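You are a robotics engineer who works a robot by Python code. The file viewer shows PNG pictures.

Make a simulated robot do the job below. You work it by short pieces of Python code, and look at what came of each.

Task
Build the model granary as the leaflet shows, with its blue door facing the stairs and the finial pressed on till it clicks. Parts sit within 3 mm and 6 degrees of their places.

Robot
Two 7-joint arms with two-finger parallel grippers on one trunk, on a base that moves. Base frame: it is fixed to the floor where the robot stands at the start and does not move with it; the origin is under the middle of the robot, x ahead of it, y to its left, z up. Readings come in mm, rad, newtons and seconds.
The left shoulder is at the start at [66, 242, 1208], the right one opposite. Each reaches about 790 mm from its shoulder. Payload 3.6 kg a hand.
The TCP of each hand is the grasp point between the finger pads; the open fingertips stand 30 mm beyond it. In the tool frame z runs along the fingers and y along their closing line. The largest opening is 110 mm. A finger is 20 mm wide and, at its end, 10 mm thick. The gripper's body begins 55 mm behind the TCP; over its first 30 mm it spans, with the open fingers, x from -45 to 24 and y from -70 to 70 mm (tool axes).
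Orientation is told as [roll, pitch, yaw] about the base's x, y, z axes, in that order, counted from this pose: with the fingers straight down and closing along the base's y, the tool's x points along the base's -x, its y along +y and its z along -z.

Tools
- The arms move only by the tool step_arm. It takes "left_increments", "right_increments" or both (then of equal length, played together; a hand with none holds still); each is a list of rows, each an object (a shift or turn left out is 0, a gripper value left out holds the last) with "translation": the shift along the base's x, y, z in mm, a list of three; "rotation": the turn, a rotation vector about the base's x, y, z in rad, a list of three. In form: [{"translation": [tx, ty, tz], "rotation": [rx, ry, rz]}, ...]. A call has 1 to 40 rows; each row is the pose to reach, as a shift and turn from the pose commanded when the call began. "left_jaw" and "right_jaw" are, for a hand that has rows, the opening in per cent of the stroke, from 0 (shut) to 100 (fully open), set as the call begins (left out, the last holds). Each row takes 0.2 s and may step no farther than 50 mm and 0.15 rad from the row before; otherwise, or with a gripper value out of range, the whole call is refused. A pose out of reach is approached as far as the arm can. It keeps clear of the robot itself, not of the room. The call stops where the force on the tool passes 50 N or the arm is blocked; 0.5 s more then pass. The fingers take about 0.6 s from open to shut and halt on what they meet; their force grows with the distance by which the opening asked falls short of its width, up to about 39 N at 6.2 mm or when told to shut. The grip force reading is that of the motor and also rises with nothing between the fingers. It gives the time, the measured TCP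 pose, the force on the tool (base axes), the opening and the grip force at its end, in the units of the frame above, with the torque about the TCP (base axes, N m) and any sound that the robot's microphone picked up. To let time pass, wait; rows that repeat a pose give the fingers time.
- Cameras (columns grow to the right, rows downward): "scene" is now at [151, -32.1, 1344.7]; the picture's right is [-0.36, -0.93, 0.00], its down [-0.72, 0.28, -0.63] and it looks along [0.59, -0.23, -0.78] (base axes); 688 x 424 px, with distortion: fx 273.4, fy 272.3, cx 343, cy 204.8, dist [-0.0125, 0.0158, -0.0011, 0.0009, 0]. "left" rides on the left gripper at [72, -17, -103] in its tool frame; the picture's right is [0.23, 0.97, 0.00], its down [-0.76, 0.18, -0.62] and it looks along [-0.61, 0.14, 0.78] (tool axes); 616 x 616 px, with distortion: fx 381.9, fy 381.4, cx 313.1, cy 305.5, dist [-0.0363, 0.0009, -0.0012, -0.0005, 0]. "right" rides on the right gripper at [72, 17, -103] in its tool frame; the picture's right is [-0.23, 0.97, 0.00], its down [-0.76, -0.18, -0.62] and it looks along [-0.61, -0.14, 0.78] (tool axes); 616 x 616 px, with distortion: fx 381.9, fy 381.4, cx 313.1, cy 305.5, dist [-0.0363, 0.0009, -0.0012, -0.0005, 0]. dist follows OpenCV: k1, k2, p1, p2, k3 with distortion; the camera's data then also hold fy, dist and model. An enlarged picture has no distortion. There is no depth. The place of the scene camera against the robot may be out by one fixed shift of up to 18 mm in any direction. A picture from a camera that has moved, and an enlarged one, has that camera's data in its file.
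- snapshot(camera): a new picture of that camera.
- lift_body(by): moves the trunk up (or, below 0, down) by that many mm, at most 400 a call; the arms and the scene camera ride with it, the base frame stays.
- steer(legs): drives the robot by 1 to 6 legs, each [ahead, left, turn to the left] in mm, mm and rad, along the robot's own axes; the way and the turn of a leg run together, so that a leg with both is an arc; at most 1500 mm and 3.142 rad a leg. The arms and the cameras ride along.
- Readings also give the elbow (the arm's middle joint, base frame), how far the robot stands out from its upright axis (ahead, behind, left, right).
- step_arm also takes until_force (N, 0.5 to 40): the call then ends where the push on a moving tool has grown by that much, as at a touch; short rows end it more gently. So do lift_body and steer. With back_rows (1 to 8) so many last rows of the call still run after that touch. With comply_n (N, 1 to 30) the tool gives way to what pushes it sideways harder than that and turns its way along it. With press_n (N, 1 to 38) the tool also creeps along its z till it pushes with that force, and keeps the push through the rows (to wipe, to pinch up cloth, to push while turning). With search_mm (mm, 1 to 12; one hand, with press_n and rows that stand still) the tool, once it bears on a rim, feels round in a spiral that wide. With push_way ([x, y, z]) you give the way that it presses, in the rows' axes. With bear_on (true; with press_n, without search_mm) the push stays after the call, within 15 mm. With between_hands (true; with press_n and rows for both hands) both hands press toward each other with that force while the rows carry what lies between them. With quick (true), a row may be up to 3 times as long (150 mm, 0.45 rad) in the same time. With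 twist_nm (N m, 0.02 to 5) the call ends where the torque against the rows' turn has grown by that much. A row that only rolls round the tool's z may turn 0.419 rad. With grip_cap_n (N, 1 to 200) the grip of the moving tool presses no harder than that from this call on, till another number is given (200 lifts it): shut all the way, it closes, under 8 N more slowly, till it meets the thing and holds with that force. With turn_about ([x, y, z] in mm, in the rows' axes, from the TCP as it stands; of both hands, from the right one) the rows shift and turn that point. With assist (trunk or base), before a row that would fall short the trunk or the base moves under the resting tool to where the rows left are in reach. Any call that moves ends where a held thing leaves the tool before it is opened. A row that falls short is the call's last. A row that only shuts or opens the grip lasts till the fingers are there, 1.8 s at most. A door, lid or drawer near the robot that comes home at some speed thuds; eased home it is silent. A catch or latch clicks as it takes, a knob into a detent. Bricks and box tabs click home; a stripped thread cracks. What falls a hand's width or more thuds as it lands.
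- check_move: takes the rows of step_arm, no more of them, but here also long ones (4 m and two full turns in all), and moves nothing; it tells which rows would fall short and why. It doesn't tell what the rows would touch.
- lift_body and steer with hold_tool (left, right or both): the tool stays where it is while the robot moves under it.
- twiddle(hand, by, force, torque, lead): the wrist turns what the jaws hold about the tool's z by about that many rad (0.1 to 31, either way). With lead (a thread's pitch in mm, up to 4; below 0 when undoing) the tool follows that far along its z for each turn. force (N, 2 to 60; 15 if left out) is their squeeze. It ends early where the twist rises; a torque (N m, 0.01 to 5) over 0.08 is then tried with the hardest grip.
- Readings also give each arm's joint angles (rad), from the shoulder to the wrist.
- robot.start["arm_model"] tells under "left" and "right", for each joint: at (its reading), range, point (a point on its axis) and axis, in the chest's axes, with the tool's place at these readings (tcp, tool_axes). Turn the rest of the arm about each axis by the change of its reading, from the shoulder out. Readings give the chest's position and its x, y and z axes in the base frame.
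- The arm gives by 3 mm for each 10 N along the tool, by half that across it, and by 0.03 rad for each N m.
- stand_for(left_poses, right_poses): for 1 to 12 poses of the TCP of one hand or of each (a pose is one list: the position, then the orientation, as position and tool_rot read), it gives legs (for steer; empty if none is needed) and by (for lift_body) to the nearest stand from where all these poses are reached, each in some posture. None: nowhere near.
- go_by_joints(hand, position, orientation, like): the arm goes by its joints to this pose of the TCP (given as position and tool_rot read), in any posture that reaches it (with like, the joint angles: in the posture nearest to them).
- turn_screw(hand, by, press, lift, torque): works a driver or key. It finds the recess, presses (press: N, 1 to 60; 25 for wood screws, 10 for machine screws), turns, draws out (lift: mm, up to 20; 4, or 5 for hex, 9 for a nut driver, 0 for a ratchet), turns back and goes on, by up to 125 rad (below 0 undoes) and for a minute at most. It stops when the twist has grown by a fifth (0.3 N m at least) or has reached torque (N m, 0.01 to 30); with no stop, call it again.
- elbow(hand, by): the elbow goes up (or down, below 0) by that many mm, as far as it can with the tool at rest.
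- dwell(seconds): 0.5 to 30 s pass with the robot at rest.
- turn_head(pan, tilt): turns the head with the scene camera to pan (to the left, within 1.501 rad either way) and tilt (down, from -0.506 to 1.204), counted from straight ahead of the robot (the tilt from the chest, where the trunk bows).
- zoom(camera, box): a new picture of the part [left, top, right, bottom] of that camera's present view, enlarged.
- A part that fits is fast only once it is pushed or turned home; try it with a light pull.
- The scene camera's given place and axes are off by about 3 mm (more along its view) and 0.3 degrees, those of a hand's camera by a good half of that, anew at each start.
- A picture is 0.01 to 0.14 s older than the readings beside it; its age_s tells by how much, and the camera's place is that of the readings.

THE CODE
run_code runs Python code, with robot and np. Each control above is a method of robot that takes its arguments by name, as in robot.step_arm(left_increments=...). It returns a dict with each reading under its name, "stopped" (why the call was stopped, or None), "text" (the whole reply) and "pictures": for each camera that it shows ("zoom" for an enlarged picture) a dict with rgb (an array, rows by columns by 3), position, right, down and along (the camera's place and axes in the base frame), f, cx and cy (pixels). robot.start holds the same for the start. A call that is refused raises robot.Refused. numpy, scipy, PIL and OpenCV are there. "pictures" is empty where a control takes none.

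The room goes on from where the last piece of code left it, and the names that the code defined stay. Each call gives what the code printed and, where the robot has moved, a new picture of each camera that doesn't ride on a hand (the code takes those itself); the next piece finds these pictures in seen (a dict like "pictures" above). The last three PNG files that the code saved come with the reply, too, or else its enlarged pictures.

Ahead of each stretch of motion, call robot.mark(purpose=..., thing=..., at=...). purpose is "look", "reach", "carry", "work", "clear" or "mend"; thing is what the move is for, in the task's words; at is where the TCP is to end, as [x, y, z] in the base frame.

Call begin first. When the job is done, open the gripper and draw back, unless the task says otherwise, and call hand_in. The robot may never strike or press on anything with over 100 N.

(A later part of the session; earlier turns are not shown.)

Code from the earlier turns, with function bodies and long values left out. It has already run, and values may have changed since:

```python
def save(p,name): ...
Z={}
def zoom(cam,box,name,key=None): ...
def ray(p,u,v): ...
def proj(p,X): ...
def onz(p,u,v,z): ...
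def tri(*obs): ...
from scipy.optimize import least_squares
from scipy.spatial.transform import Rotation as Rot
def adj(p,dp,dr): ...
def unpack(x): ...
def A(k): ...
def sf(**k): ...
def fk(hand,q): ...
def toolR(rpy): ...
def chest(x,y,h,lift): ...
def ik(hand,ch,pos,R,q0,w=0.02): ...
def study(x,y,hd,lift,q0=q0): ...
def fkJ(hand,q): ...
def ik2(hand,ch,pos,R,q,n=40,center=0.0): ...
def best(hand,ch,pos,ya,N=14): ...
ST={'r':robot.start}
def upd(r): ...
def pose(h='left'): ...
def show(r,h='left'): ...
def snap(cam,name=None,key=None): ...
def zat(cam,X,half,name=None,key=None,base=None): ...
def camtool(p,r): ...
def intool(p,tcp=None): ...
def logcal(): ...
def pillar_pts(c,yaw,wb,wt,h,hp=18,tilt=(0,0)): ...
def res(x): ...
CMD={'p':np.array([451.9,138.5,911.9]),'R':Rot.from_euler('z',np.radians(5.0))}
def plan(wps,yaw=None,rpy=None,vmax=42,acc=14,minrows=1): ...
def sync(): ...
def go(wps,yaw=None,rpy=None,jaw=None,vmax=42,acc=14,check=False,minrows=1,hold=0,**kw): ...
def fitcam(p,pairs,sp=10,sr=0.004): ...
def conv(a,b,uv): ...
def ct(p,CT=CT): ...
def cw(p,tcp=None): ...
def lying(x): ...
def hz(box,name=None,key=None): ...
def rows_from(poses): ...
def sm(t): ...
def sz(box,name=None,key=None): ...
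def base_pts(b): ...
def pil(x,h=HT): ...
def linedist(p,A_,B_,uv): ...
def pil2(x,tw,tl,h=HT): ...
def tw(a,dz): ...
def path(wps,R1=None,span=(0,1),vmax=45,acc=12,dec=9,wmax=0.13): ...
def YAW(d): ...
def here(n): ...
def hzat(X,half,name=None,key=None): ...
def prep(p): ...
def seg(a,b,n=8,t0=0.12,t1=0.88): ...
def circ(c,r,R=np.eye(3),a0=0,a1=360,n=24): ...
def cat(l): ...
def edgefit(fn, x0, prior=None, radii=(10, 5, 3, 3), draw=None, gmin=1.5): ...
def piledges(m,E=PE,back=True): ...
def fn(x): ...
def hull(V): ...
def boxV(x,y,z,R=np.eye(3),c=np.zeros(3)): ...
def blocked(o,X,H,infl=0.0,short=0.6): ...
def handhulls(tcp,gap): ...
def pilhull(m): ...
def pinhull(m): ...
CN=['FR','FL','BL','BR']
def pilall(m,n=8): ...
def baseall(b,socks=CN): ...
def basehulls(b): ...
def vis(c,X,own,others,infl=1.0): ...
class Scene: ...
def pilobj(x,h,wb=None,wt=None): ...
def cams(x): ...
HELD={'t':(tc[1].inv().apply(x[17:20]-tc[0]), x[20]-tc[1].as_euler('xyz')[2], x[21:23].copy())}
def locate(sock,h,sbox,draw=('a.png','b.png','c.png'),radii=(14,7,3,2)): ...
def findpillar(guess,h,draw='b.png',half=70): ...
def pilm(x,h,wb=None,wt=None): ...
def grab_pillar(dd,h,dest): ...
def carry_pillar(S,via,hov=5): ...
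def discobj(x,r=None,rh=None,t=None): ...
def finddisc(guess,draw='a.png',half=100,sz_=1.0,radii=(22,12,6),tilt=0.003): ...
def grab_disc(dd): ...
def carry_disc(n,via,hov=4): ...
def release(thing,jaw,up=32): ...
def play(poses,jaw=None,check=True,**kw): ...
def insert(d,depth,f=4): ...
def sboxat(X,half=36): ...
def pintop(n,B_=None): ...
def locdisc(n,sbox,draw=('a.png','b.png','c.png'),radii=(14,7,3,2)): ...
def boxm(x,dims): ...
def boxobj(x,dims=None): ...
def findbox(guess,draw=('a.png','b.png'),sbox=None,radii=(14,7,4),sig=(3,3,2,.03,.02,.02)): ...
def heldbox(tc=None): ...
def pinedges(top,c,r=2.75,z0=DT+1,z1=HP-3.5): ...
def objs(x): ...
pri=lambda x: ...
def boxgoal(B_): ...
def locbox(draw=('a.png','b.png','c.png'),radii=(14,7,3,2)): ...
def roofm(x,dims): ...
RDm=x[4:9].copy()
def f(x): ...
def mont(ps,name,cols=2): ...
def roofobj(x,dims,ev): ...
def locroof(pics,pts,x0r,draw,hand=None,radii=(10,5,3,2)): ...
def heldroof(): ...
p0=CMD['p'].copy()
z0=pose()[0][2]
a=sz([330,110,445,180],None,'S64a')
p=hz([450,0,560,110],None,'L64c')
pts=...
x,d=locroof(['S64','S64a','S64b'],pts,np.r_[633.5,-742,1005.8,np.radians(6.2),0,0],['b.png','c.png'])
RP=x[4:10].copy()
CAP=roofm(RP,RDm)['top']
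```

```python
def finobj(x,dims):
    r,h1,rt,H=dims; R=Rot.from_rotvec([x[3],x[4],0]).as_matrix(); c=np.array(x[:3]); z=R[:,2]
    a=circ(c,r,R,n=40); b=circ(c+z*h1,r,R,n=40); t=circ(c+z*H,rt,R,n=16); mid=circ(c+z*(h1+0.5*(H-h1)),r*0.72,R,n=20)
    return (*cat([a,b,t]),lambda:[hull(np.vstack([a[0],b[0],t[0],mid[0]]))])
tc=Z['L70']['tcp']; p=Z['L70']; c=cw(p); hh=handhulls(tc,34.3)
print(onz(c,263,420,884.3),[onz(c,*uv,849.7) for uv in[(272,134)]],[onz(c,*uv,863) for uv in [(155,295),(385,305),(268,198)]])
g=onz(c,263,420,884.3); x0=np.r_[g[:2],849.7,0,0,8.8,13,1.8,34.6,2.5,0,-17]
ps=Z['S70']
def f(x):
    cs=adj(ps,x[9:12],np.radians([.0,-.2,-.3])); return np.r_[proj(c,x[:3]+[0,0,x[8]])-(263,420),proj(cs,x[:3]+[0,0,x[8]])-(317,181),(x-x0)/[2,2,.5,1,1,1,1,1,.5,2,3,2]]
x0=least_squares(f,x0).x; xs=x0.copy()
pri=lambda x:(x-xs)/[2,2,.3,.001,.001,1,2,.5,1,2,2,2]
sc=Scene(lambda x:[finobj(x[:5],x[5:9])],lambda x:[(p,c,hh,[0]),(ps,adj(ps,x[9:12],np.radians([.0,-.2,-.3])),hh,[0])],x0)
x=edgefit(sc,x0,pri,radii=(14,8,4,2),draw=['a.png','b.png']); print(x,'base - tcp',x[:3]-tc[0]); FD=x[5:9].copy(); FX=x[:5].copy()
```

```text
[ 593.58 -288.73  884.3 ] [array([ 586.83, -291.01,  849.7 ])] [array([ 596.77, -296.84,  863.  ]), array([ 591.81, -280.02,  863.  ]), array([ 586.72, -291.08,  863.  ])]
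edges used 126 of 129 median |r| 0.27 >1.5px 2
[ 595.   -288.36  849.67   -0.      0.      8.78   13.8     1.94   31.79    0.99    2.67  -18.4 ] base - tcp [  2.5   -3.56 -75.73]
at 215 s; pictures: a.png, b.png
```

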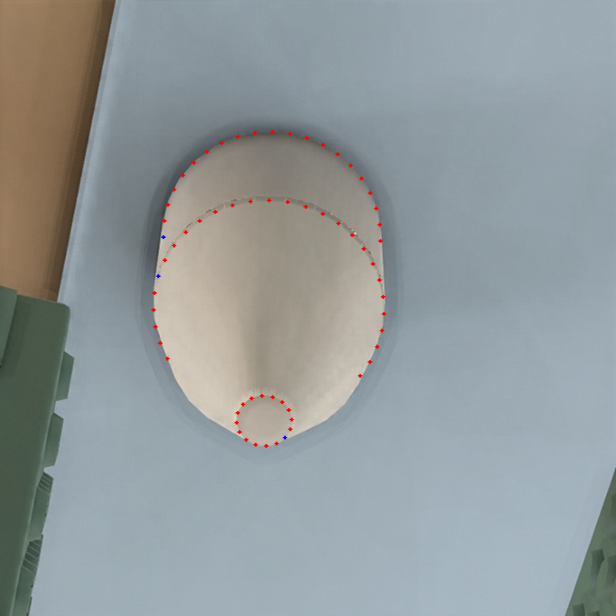

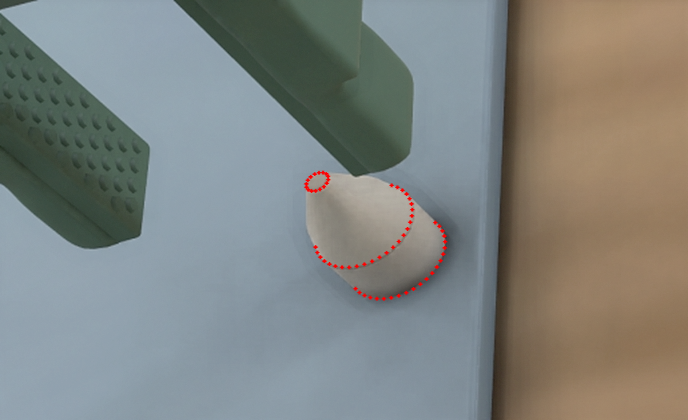

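```python
dd=FX[:3]-tc[0]
r=play(path([CMD['p']+[dd[0],dd[1],-14],CMD['p']+[dd[0],dd[1],dd[2]+33]],vmax=12,acc=8,dec=4),check=False)
r=play(here(3),jaw=0,check=False,grip_cap_n=200)
def findfin(guess,draw='a.png',radii=(20,10,5),sz_=1.0,tilt=0.01):
    tc=pose(); p=hz([255,165,375,285]); c=cw(p,tc); hh=handhulls(tc,ST['r']['left_finger_gap'])
    x0=np.r_[guess,0,0]; pri=lambda x:(x-x0)/[3,3,sz_,tilt,tilt]
    sc=Scene(lambda x:[finobj(x,FD)],lambda x:[(p,c,hh,[0])],x0)
    x=edgefit(sc,x0,pri,radii=radii); sc.setvis(x); x=edgefit(sc,x,pri,radii=(3,2),draw=[draw])
    HELD['f']=(tc[1].inv().apply(x[:3]-tc[0]),x[3:5].copy())
    print('finial',x[:3],np.degrees(x[3:]),'base - tcp',x[:3]-tc[0]); return x
x=findfin(pose()[0]-[0,0,33])
robot.mark(purpose='carry',thing='finial',at=(CAP+[0,0,33]).tolist())
r=play(path([CMD['p']+[0,0,18]],vmax=8,acc=5,dec=6),check=False)
x=findfin(pose()[0]+pose()[1].apply(HELD['f'][0]),draw='b.png')
```

```text
stop: None | t 216.0 pos [594.7, -288.6, 885.8] rot deg [0.06, 0.17, 6.13] F [0.9, 0.3, -0.6] M [0.03, -0.01, -0.01] gap 34.3 gf 0.0
   q [1.068, 1.354, -1.342, 2.187, 1.705, -1.59, 1.784] elbow [470.5, -39.6, 1152.8] chest [195.1, -514.2, 1206.6] base [150.2, -496.4, -0.341]
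    left joints allow a turn about the tool's z of : [4.712, -1.222]
   cmd [ 595.53 -290.03  884.4 ] meas-cmd [-0.83  1.43  1.4 ]
stop: None | t 216.9 pos [595.2, -290.8, 883.5] rot deg [0.06, 0.17, 6.13] F [0.2, -0.4, 0.8] M [0.01, -0.02, 0.03] gap 16.8 gf 38.8
   q [1.068, 1.351, -1.342, 2.185, 1.703, -1.592, 1.787] elbow [471.1, -42.4, 1152.9] chest [195.0, -514.3, 1206.6] base [150.2, -496.4, -0.341]
    left_mean force : [-0.12, 0.04, 0.08]
    right_mean force : [0.13, -0.24, -0.03]
    left joints allow a turn about the tool's z of : [4.712, -1.222]
   cmd [ 595.33 -289.67  884.75] meas-cmd [-0.13 -1.13 -1.25]
edges used 33 of 34 median |r| 0.18 >1.5px 2
edges used 34 of 35 median |r| 0.16 >1.5px 0
finial [ 595.18 -290.9   850.32] [ 1.28 -0.05] base - tcp [ -0.02  -0.1  -33.18]
stop: None | t 217.8 pos [596.3, -289.8, 902.2] rot deg [0.06, 0.06, 6.13] F [0.4, -0.6, -0.4] M [0.0, 0.0, 0.02] gap 16.8 gf 39.4
   q [1.098, 1.37, -1.323, 2.21, 1.761, -1.637, 1.801] elbow [465.7, -39.3, 1155.6] chest [195.0, -514.2, 1206.6] base [150.2, -496.4, -0.341]
    left joints allow a turn about the tool's z of : [4.712, -1.222]
   cmd [ 595.3 -289.9  902.5] meas-cmd [ 1.   0.1 -0.3]
edges used 32 of 33 median |r| 0.24 >1.5px 2
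edges used 34 of 35 median |r| 0.2 >1.5px 0
finial [ 596.47 -289.87  868.74] [ 1.25 -0.06] base - tcp [  0.17  -0.07 -33.46]
at 218 s; pictures: scene, a.png, b.png
```

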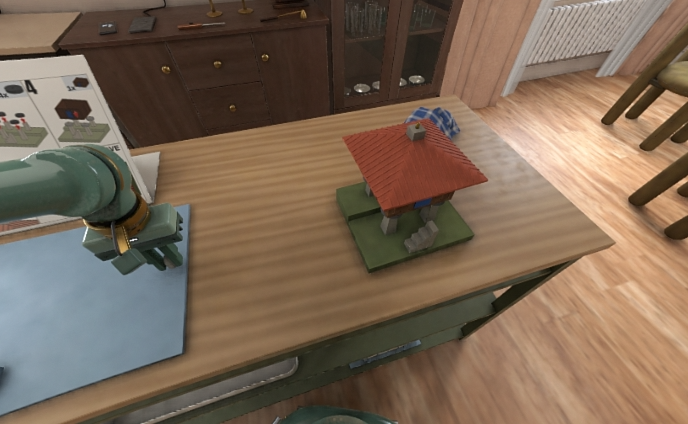

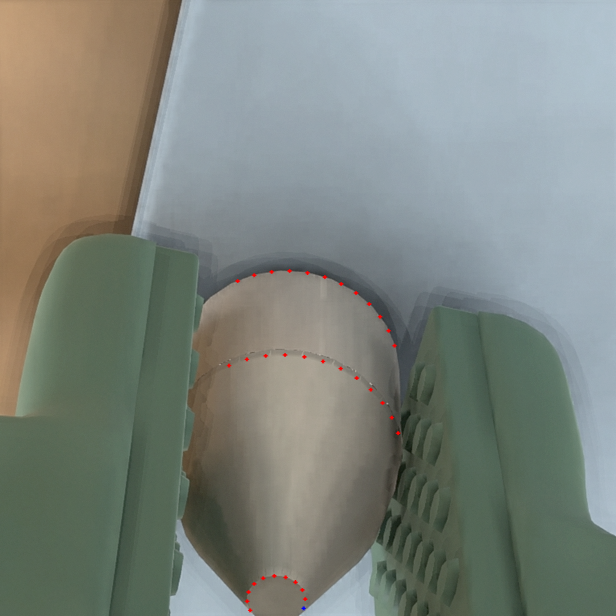

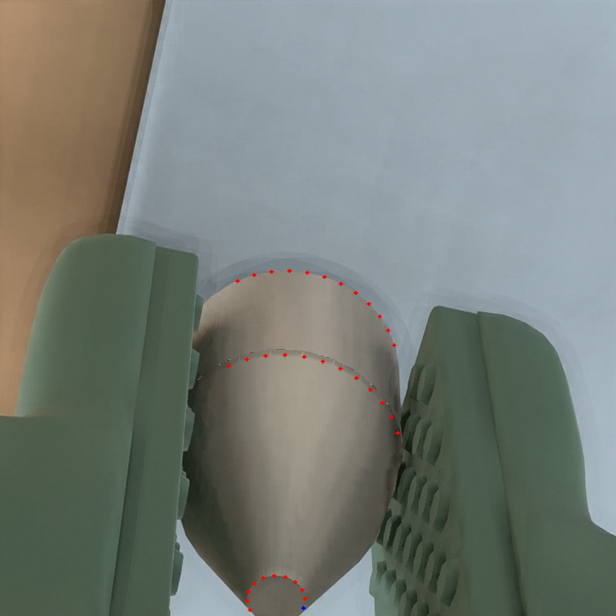

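```python
tgt=CAP+[0,0,RDm[4]+5]-YAW(6).apply(HELD['f'][0]); p0=CMD['p'].copy()
r=play(path([p0+[0,-3,45],[605,-370,1050],[622,-560,1125],[631,-690,1140],tgt+[0,6,14],tgt],YAW(6),acc=10,dec=7))
def capobj(x):
    m=roofm(x,RDm); l=[]
    for i in range(4):
        a,b=CN[i],CN[(i+1)%4]; l+=[seg(m['t'+a],m['t'+b],12,.08,.92),seg(m['t'+a],m['b'+a],5,.12,.7)]
    return (*cat(l),lambda:[hull([m[k+n] for k in'tb' for n in CN]),hull(boxV((-3.2,3.2),(-3.2,3.2),(0,RDm[4]),m['R'],m['top']))])
def locfin(draw=('a.png','b.png'),radii=(22,12,5,3,2)):
    tc=pose(); hh=handhulls(tc,ST['r']['left_finger_gap']); pa=hz([255,165,375,295]); ca=cw(pa,tc); ps=sz([388,100,444,150])
    x0=np.r_[RP,tc[0]+tc[1].apply(HELD['f'][0]),HELD['f'][1],3,-2.4,-15,np.radians([.08,-.05,-.3])]
    pri=lambda x:(x-x0)/np.r_[2,2,1,.01,.004,.004,.5,.5,.5,.01,.01,2,2,2,.001,.001,.001]
    sc=Scene(lambda x:[capobj(x[:6]),finobj(x[6:11],FD)],lambda x:[(pa,ca,hh,[0,1]),(ps,adj(ps,x[11:14],x[14:17]),hh,[0,1])],x0)
    x=edgefit(sc,x0,pri,radii=radii[:3]); sc.setvis(x); x=edgefit(sc,x,pri,radii=radii[3:],draw=draw)
    d=roofm(x[:6],RDm)['top']-x[6:9]; Z['Lf']=pa; Z['Sf']=ps
    print('cap',roofm(x[:6],RDm)['top'],np.degrees(x[3:6]),'finial',x[6:9],np.degrees(x[9:11]),'cap top - finial base',d,'scene',x[11:14]); return x,d
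x,d=locfin()
```

```text
stop: None | t 221.9 pos [632.3, -743.2, 1113.8] rot deg [0.06, 0.17, 6.13] F [-0.5, -0.1, -0.3] M [0.0, 0.01, -0.01] gap 16.8 gf 39.3
   q [1.789, -0.175, -1.328, 0.843, 2.304, -2.262, 2.29] elbow [546.0, -474.2, 1240.7] chest [193.1, -514.3, 1209.7] base [150.2, -496.4, -0.341]
    left joints allow a turn about the tool's z of : [5.585, -1.047]
   cmd [ 633.79 -741.76 1114.42] meas-cmd [-1.49 -1.44 -0.62]
edges used 139 of 141 median |r| 0.53 >1.5px 26
edges used 145 of 149 median |r| 0.25 >1.5px 3
cap [ 633.03 -743.68 1066.27] [ 6.45  0.18 -0.92] finial [ 632.25 -743.34 1080.68] [ 1.07 -0.06] cap top - finial base [  0.78  -0.34 -14.41] scene [  1.97  -3.65 -14.56]
at 222 s; pictures: scene, a.png, b.png
```

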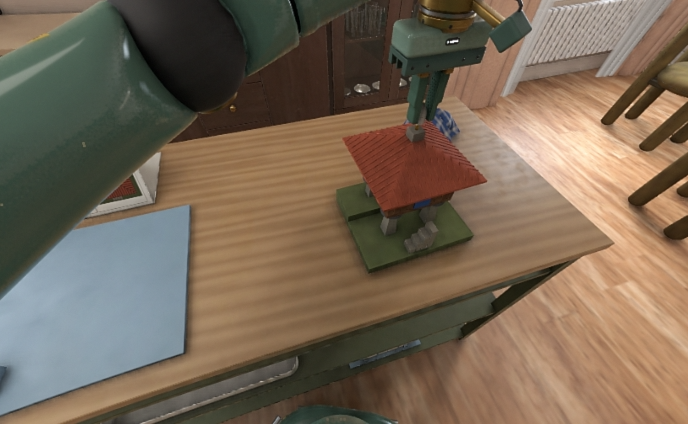

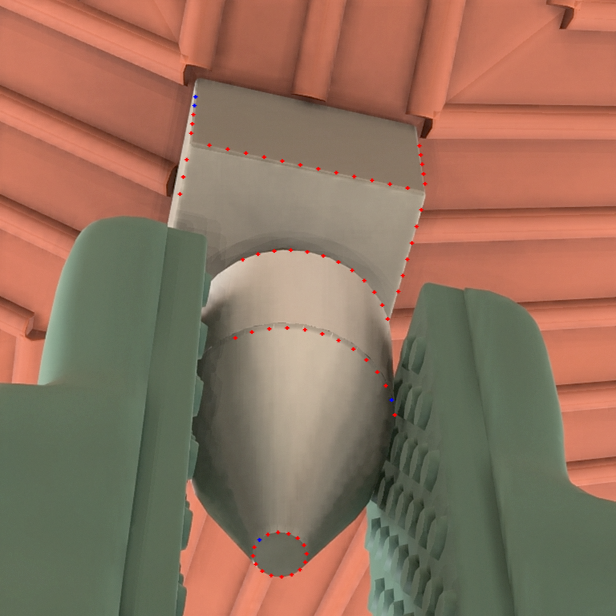

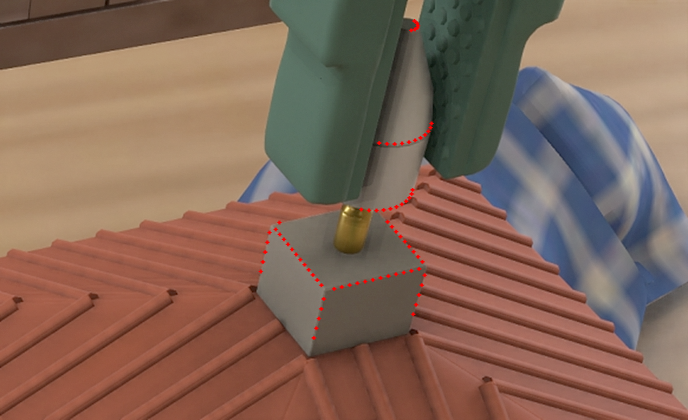

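```python
RP=x[:6].copy(); RP[4:6]=0; RP[:3]=roofm(x[:6],RDm)['top']-[0,0,RDm[2]]
p0=CMD['p'].copy()
r=play([(p0+[0.5,-0.1,-1.8],CMD['R']),(p0+[0.6,-0.15,-3.6],CMD['R'])],check=False)
x,d=locfin()
```

```text
stop: None | t 222.6 pos [634.6, -742.6, 1111.5] rot deg [0.06, 0.17, 6.13] F [0.8, 0.2, -0.2] M [-0.02, 0.0, 0.04] gap 16.8 gf 38.8
   q [1.784, -0.176, -1.328, 0.84, 2.295, -2.257, 2.283] elbow [551.2, -474.5, 1241.3] chest [193.1, -514.4, 1209.7] base [150.2, -496.4, -0.341]
    left joints allow a turn about the tool's z of : [5.585, -1.047]
   cmd [ 634.09 -742.2  1110.69] meas-cmd [ 0.51 -0.4   0.81]
edges used 142 of 142 median |r| 0.41 >1.5px 26
edges used 134 of 138 median |r| 0.22 >1.5px 0
cap [ 634.63 -742.53 1067.62] [ 6.41  0.14 -1.02] finial [ 634.54 -742.76 1078.4 ] [ 1.07 -0.07] cap top - finial base [  0.09   0.23 -10.79] scene [  3.29  -2.43 -13.06]
at 223 s; pictures: scene, a.png, b.png
```

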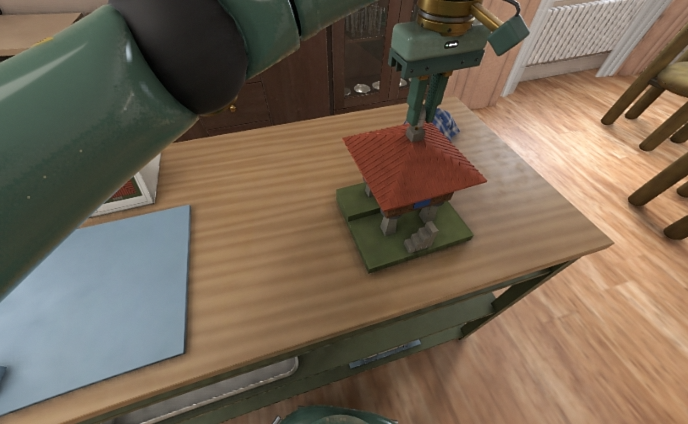

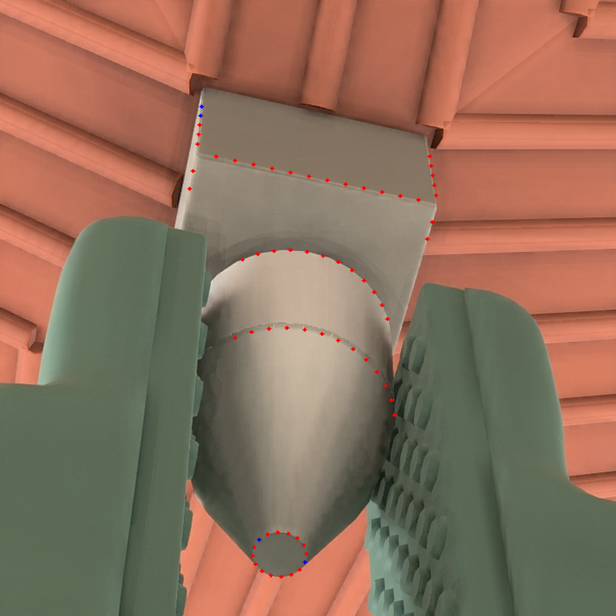

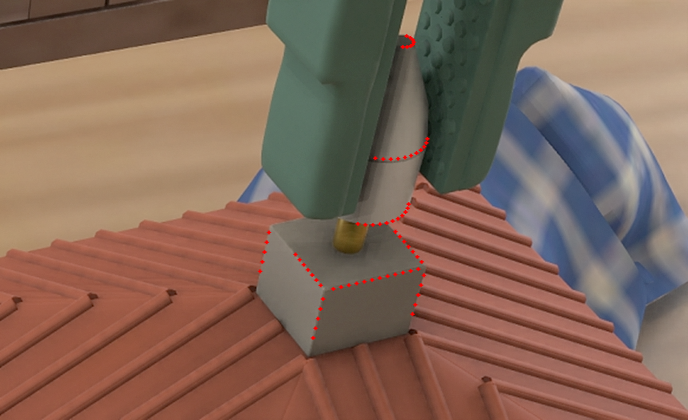

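```python
RP[:3]=roofm(x[:6],RDm)['top']-[0,0,RDm[2]]
robot.mark(purpose='work',thing='finial',at=(CMD['p']+[0,0,-10.8]).tolist())
p0=CMD['p'].copy(); z0=pose()[0][2]
r=play([(p0+[0.05,0.3,-z],CMD['R']) for z in (1.2,2.5,4,5.5,7,8.5,10,11.2,12.4)],check=False,until_force=4); print('sank',z0-pose()[0][2])
x,d=locfin()
```

```text
stop: stopped in row 9 (left hand): the force on the tool changed by as much as was asked; the commanded pose now lies on the row's line, as far along as the tool got | t 225.2 pos [633.6, -742.3, 1099.2] rot deg [-0.11, 0.17, 6.13] F [-0.4, 0.4, 1.2] M [-0.07, 0.04, 0.03] gap 16.8 gf 39.1
   q [1.759, -0.166, -1.332, 0.862, 2.267, -2.232, 2.278] elbow [548.8, -471.3, 1231.4] chest [192.9, -514.1, 1209.7] base [150.2, -496.4, -0.341]
    left joints allow a turn about the tool's z of : [5.585, -1.047]
    heard : snap
    stopped in row 9 (left hand) : the force on the tool changed by as much as was asked; the commanded pose now lies on the row's line, as far along as the tool got
   cmd [ 633.6 -742.3 1099.2] meas-cmd [0. 0. 0.]
sank 12.299999999999955
edges used 67 of 78 median |r| 0.61 >1.5px 19
edges used 81 of 91 median |r| 0.24 >1.5px 3
cap [ 633.81 -742.53 1070.68] [6.36 0.05 0.04] finial [ 633.66 -742.53 1065.91] [ 0.74 -0.04] cap top - finial base [0.15 0.01 4.77] scene [  4.21  -3.91 -16.07]
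at 225 s; pictures: scene, a.png, b.png
```

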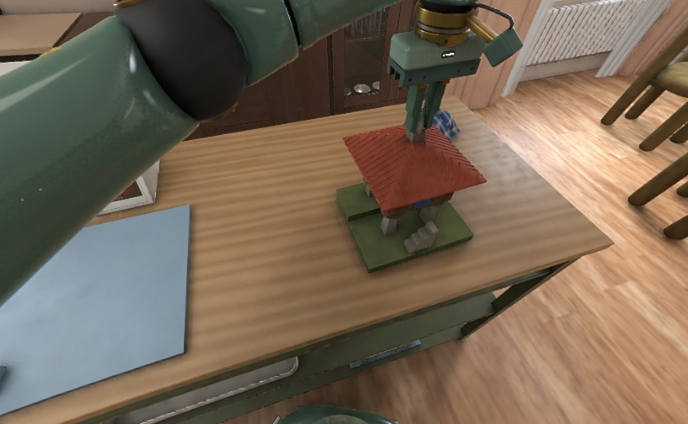

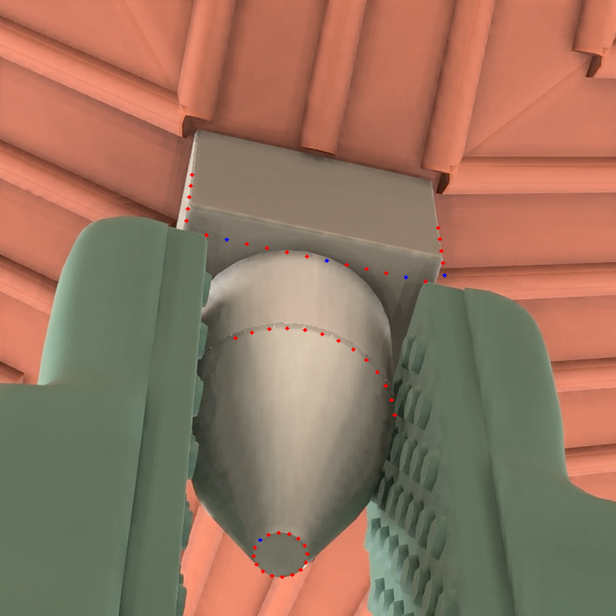

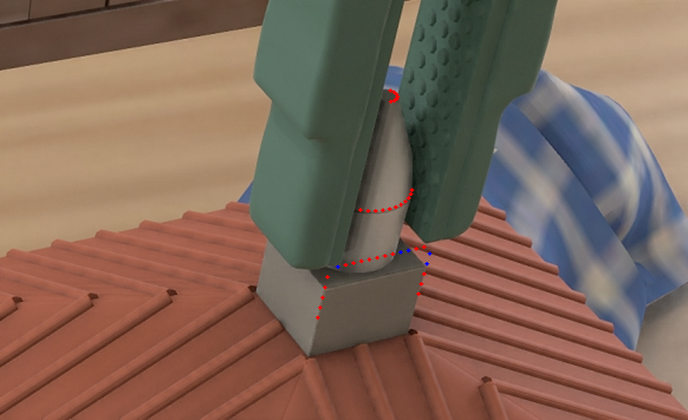

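```python
RP[:3]=np.array([633.6,-742.3,1065.9-RDm[2]]); Lf0,Sf0=Z['Lf'],Z['Sf']
p0=CMD['p'].copy()
robot.mark(purpose='work',thing='finial',at=(p0+[0,0,2.5]).tolist())
r=play([(p0+[0,0,z],CMD['R']) for z in (1,2,2.5,2.5,2.5,2.5,2.5)],check=False)
pa=hz([255,165,375,295]); ps=sz([388,100,444,150])
mont([Lf0,pa],'a.png'); mont([Sf0,ps],'b.png')
```

```text
stop: None | t 226.6 pos [633.4, -742.0, 1101.8] rot deg [0.0, 0.17, 6.13] F [0.7, -1.0, -2.4] M [-0.09, 0.01, 0.0] gap 16.8 gf 39.1
   q [1.765, -0.164, -1.332, 0.864, 2.272, -2.236, 2.279] elbow [553.5, -471.2, 1234.4] chest [193.2, -514.5, 1209.7] base [150.2, -496.4, -0.341]
    left_mean force : [0.05, -0.45, -2.29]
    right_mean force : [0.2, 0.12, 0.18]
    left joints allow a turn about the tool's z of : [5.585, -1.047]
   cmd [ 633.6 -742.3 1101.7] meas-cmd [-0.2  0.3  0.1]
at 227 s; pictures: scene, a.png, b.png
```

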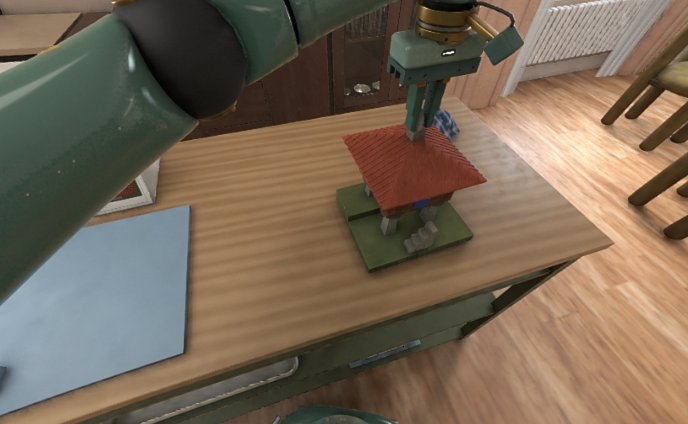

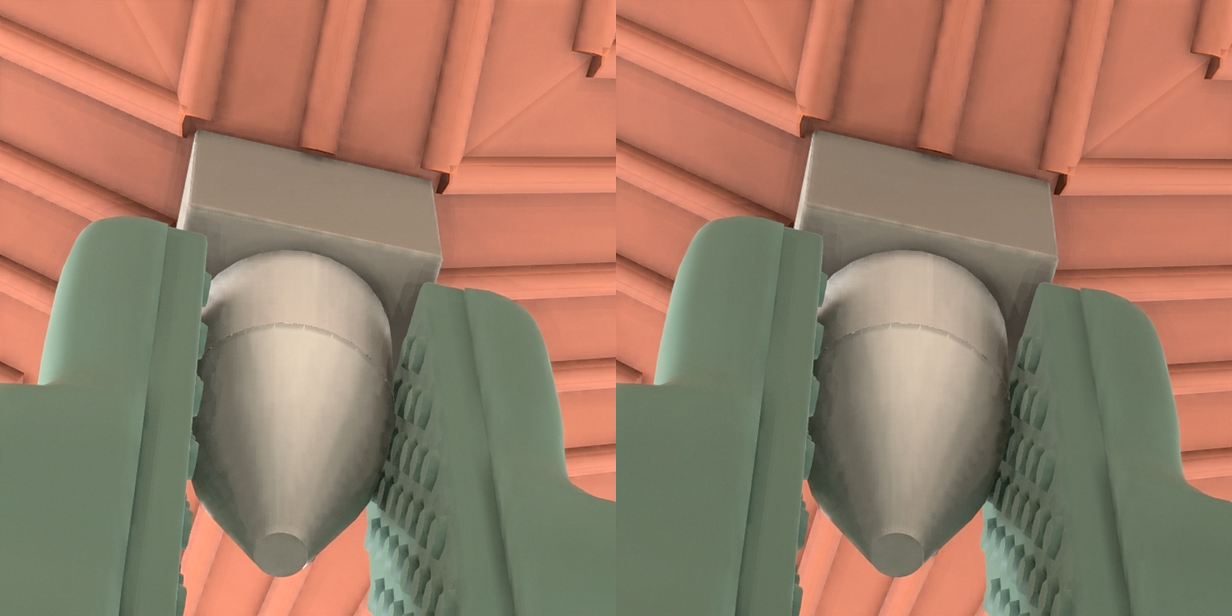

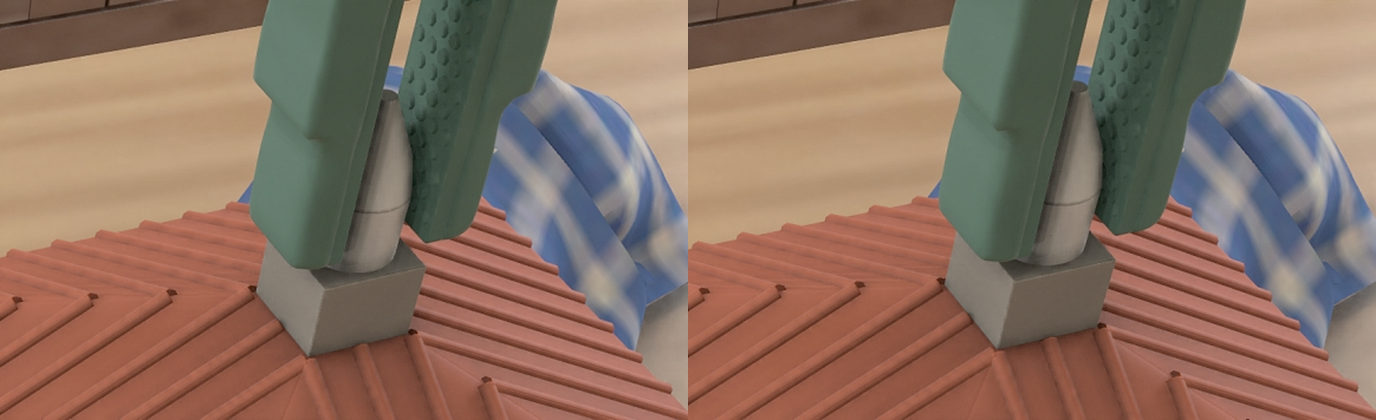

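```python
p0=CMD['p'].copy(); z0=pose()[0][2]
robot.mark(purpose='work',thing='finial',at=(p0+[0,0,-2.5]).tolist())
r=play([(p0+[0,0,-z],CMD['R']) for z in (1,2,2.7,3.4)],check=False,until_force=3.5); print('sank',z0-pose()[0][2])
r=release('finial',40,up=48)
sz([335,85,500,280],None,'S80'); a=sz([330,100,445,180],None,'S80a'); b=sz([372,160,500,238],None,'S80b')
hz([0,0,616,400],'a.png','L80'); hz([240,130,400,290],'b.png','L80b'); mont([a],'c.png')
```

```text
stop: None | t 227.8 pos [633.1, -742.2, 1100.5] rot deg [0.06, 0.17, 6.25] F [-0.4, 0.3, 2.6] M [-0.18, 0.05, 0.02] gap 16.8 gf 39.2
   q [1.761, -0.166, -1.333, 0.859, 2.269, -2.234, 2.276] elbow [551.4, -469.4, 1233.7] chest [192.7, -514.1, 1209.8] base [150.2, -496.4, -0.341]
    left joints allow a turn about the tool's z of : [5.585, -1.047]
   cmd [ 633.6 -742.3 1098.3] meas-cmd [-0.5  0.1  2.2]
sank 1.2999999999999545
stop: None | t 230.0 pos [633.9, -741.9, 1145.9] rot deg [0.06, 0.17, 6.25] F [0.7, -0.1, 0.7] M [0.05, 0.0, -0.01] gap 40.4 gf 0.0
   q [1.862, -0.197, -1.325, 0.777, 2.393, -2.323, 2.302] elbow [540.1, -477.9, 1264.5] chest [193.2, -514.3, 1209.7] base [150.2, -496.4, -0.341]
    left joints allow a turn about the tool's z of : [5.585, -1.047]
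   cmd [ 633.6 -742.3 1146.3] meas-cmd [ 0.3  0.4 -0.4]
at 230 s; pictures: scene, a.png, b.png, c.png
```

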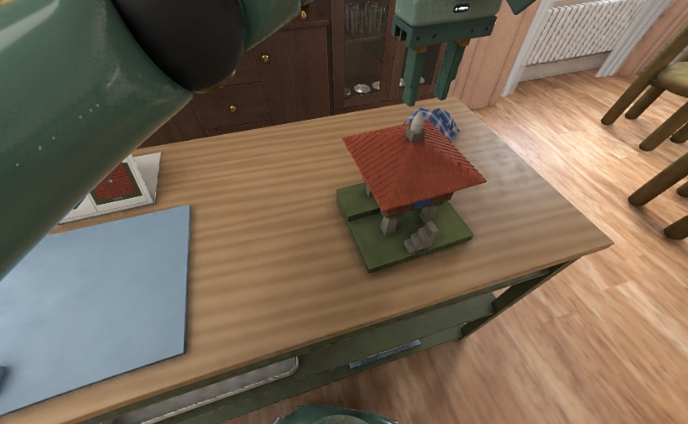

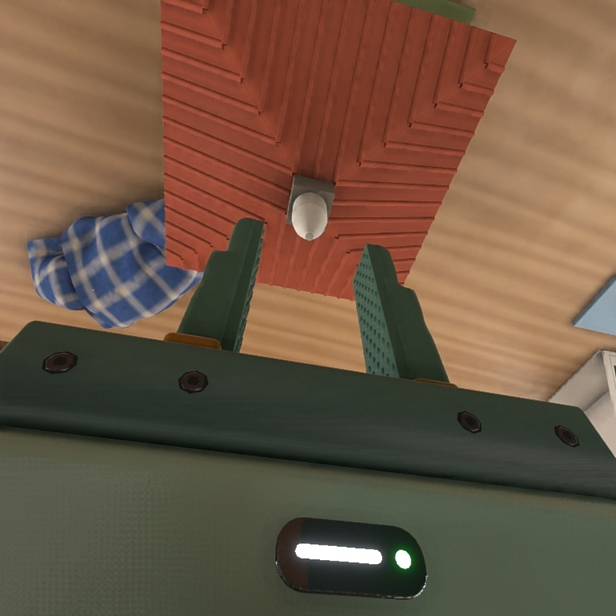

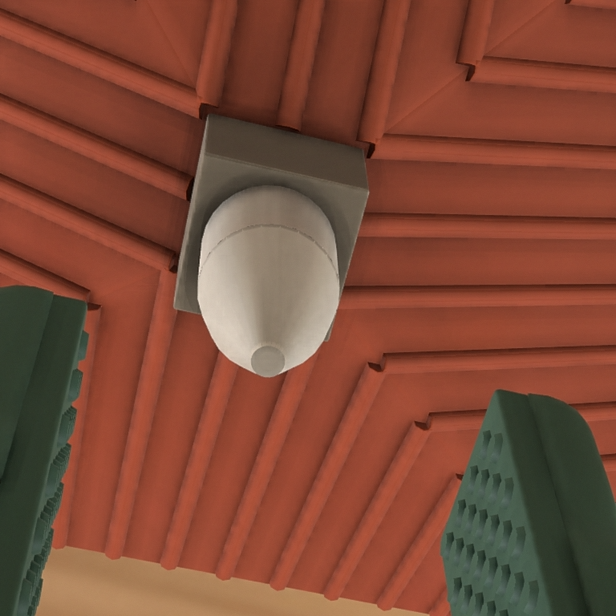

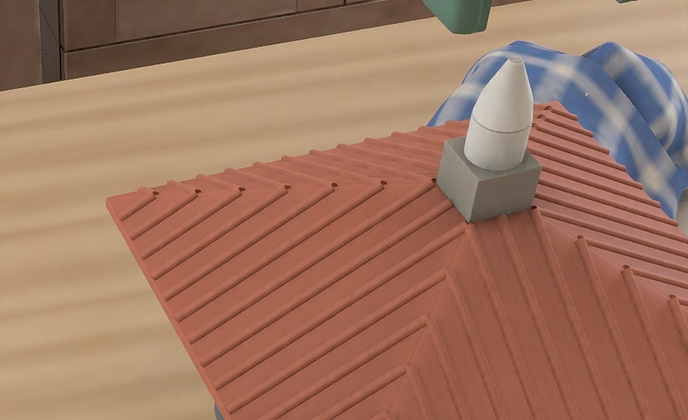

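```python
pts=dict(L80b=dict(tFR=(203,153),tFL=(369,191),tBR=(173,309),bFR=(208,113),bFL=(363,150)),L80=dict(eFL=(516,40),eBR=(167,265)),S80a=dict(eBL=(106,198),eBR=(556,101),tFL=(477,180),tFR=(542,167)))
x,d=locroof(['S80','S80a','S80b'],pts,np.r_[633.5,-742,1006.5,np.radians(6.2),0,0],['a.png','b.png']); print('roof - base',x[4:6]-x[:2])
cap=roofm(x[4:10],np.r_[x[22],RDm[1],x[24],RDm[3:]])['top']
ca=adj(cw(Z['L80b']),np.zeros(3),x[16:19]); cs=adj(Z['S80a'],x[10:13],x[13:16]); hh=handhulls(pose(),40.4); f0=np.r_[cap,0,0]
sc=Scene(lambda y:[finobj(y,FD)],lambda y:[(Z['L80b'],ca,hh,[0]),(Z['S80a'],cs,hh,[0])],f0)
y=edgefit(sc,f0,lambda y:(y-f0)/[2,2,2,.03,.03],radii=(8,4,2),draw=['c.png']); print('finial - cap',y[:3]-cap,np.degrees(y[3:]))
```

```text
edges used 413 of 419 median |r| 0.38 >1.5px 48
edges used 395 of 406 median |r| 0.26 >1.5px 9
base [ 633.83 -742.86  864.99] 5.98 box off [0.59 0.25] 0.08 roof [ 634.84 -741.99 1006.34] [6.08 0.13 0.17] dims [185.6    3.89  59.48] scene [  3.06  -2.92 -14.47] [ 0.09 -0.06 -0.3   0.15  0.06 -0.11]
box top - roof underside [-0.41 -0.61  0.18] yaw -0.01 pts [ 0.6  0.  -0.8  0.  -0.  -0.2  0.4  0.3 -0.3 -0.4  0.6  0.5 -0.3  0.1 -0.   0.   0.1 -0.5  0.8  0.8 -0.5 -0.4]
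roof - base [1.   0.86]
edges used 122 of 128 median |r| 0.25 >1.5px 8
finial - cap [-0.25 -0.04  0.51] [-0.11  0.24]
at 230 s; pictures: a.png, b.png, c.png
```

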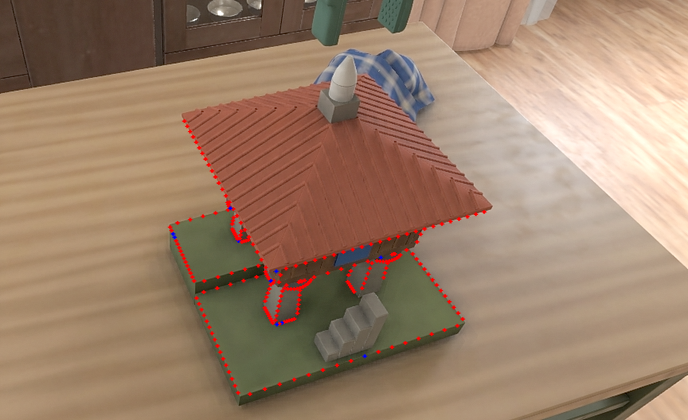

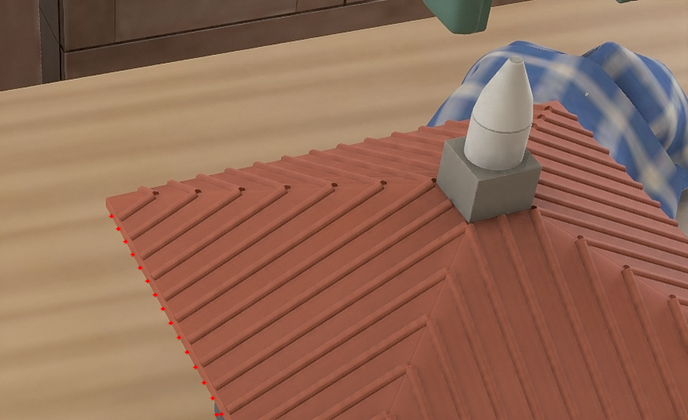

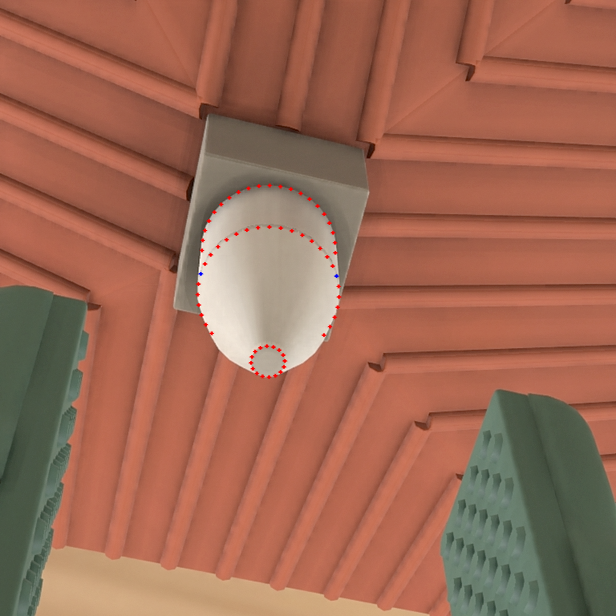

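```python
robot.mark(purpose='clear',thing='model granary',at=[590,-440,1170])
r=play(path([[630,-715,1165],[612,-590,1175],[590,-440,1170]],acc=10),jaw=110)
p=sz([325,85,505,285],'a.png')
```

```text
stop: None | t 232.5 pos [590.0, -440.0, 1169.0] rot deg [0.0, 0.17, 6.25] F [0.4, 0.9, -0.3] M [0.0, 0.0, 0.01] gap 109.7 gf 0.1
   q [2.053, 0.862, -1.468, 2.039, 2.759, -2.244, 2.492] elbow [565.5, -158.5, 1286.8] chest [193.0, -514.0, 1209.8] base [150.2, -496.4, -0.341]
    left joints allow a turn about the tool's z of : [5.585, -1.222]
   cmd [ 590. -440. 1170.] meas-cmd [ 0.  0. -1.]
at 233 s; pictures: scene, a.png
```

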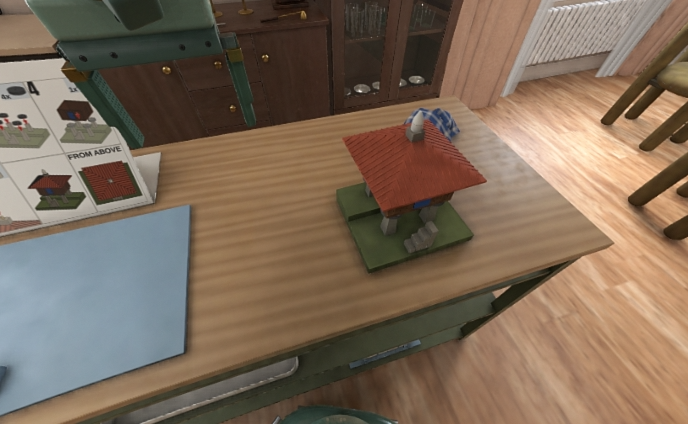

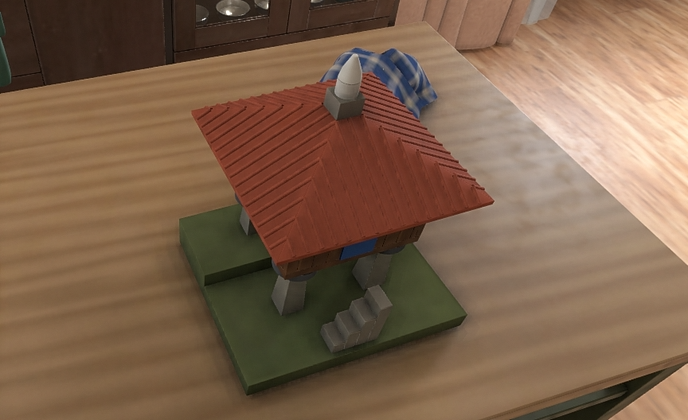

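Request:
hand_in()

```text
Handed in.
```

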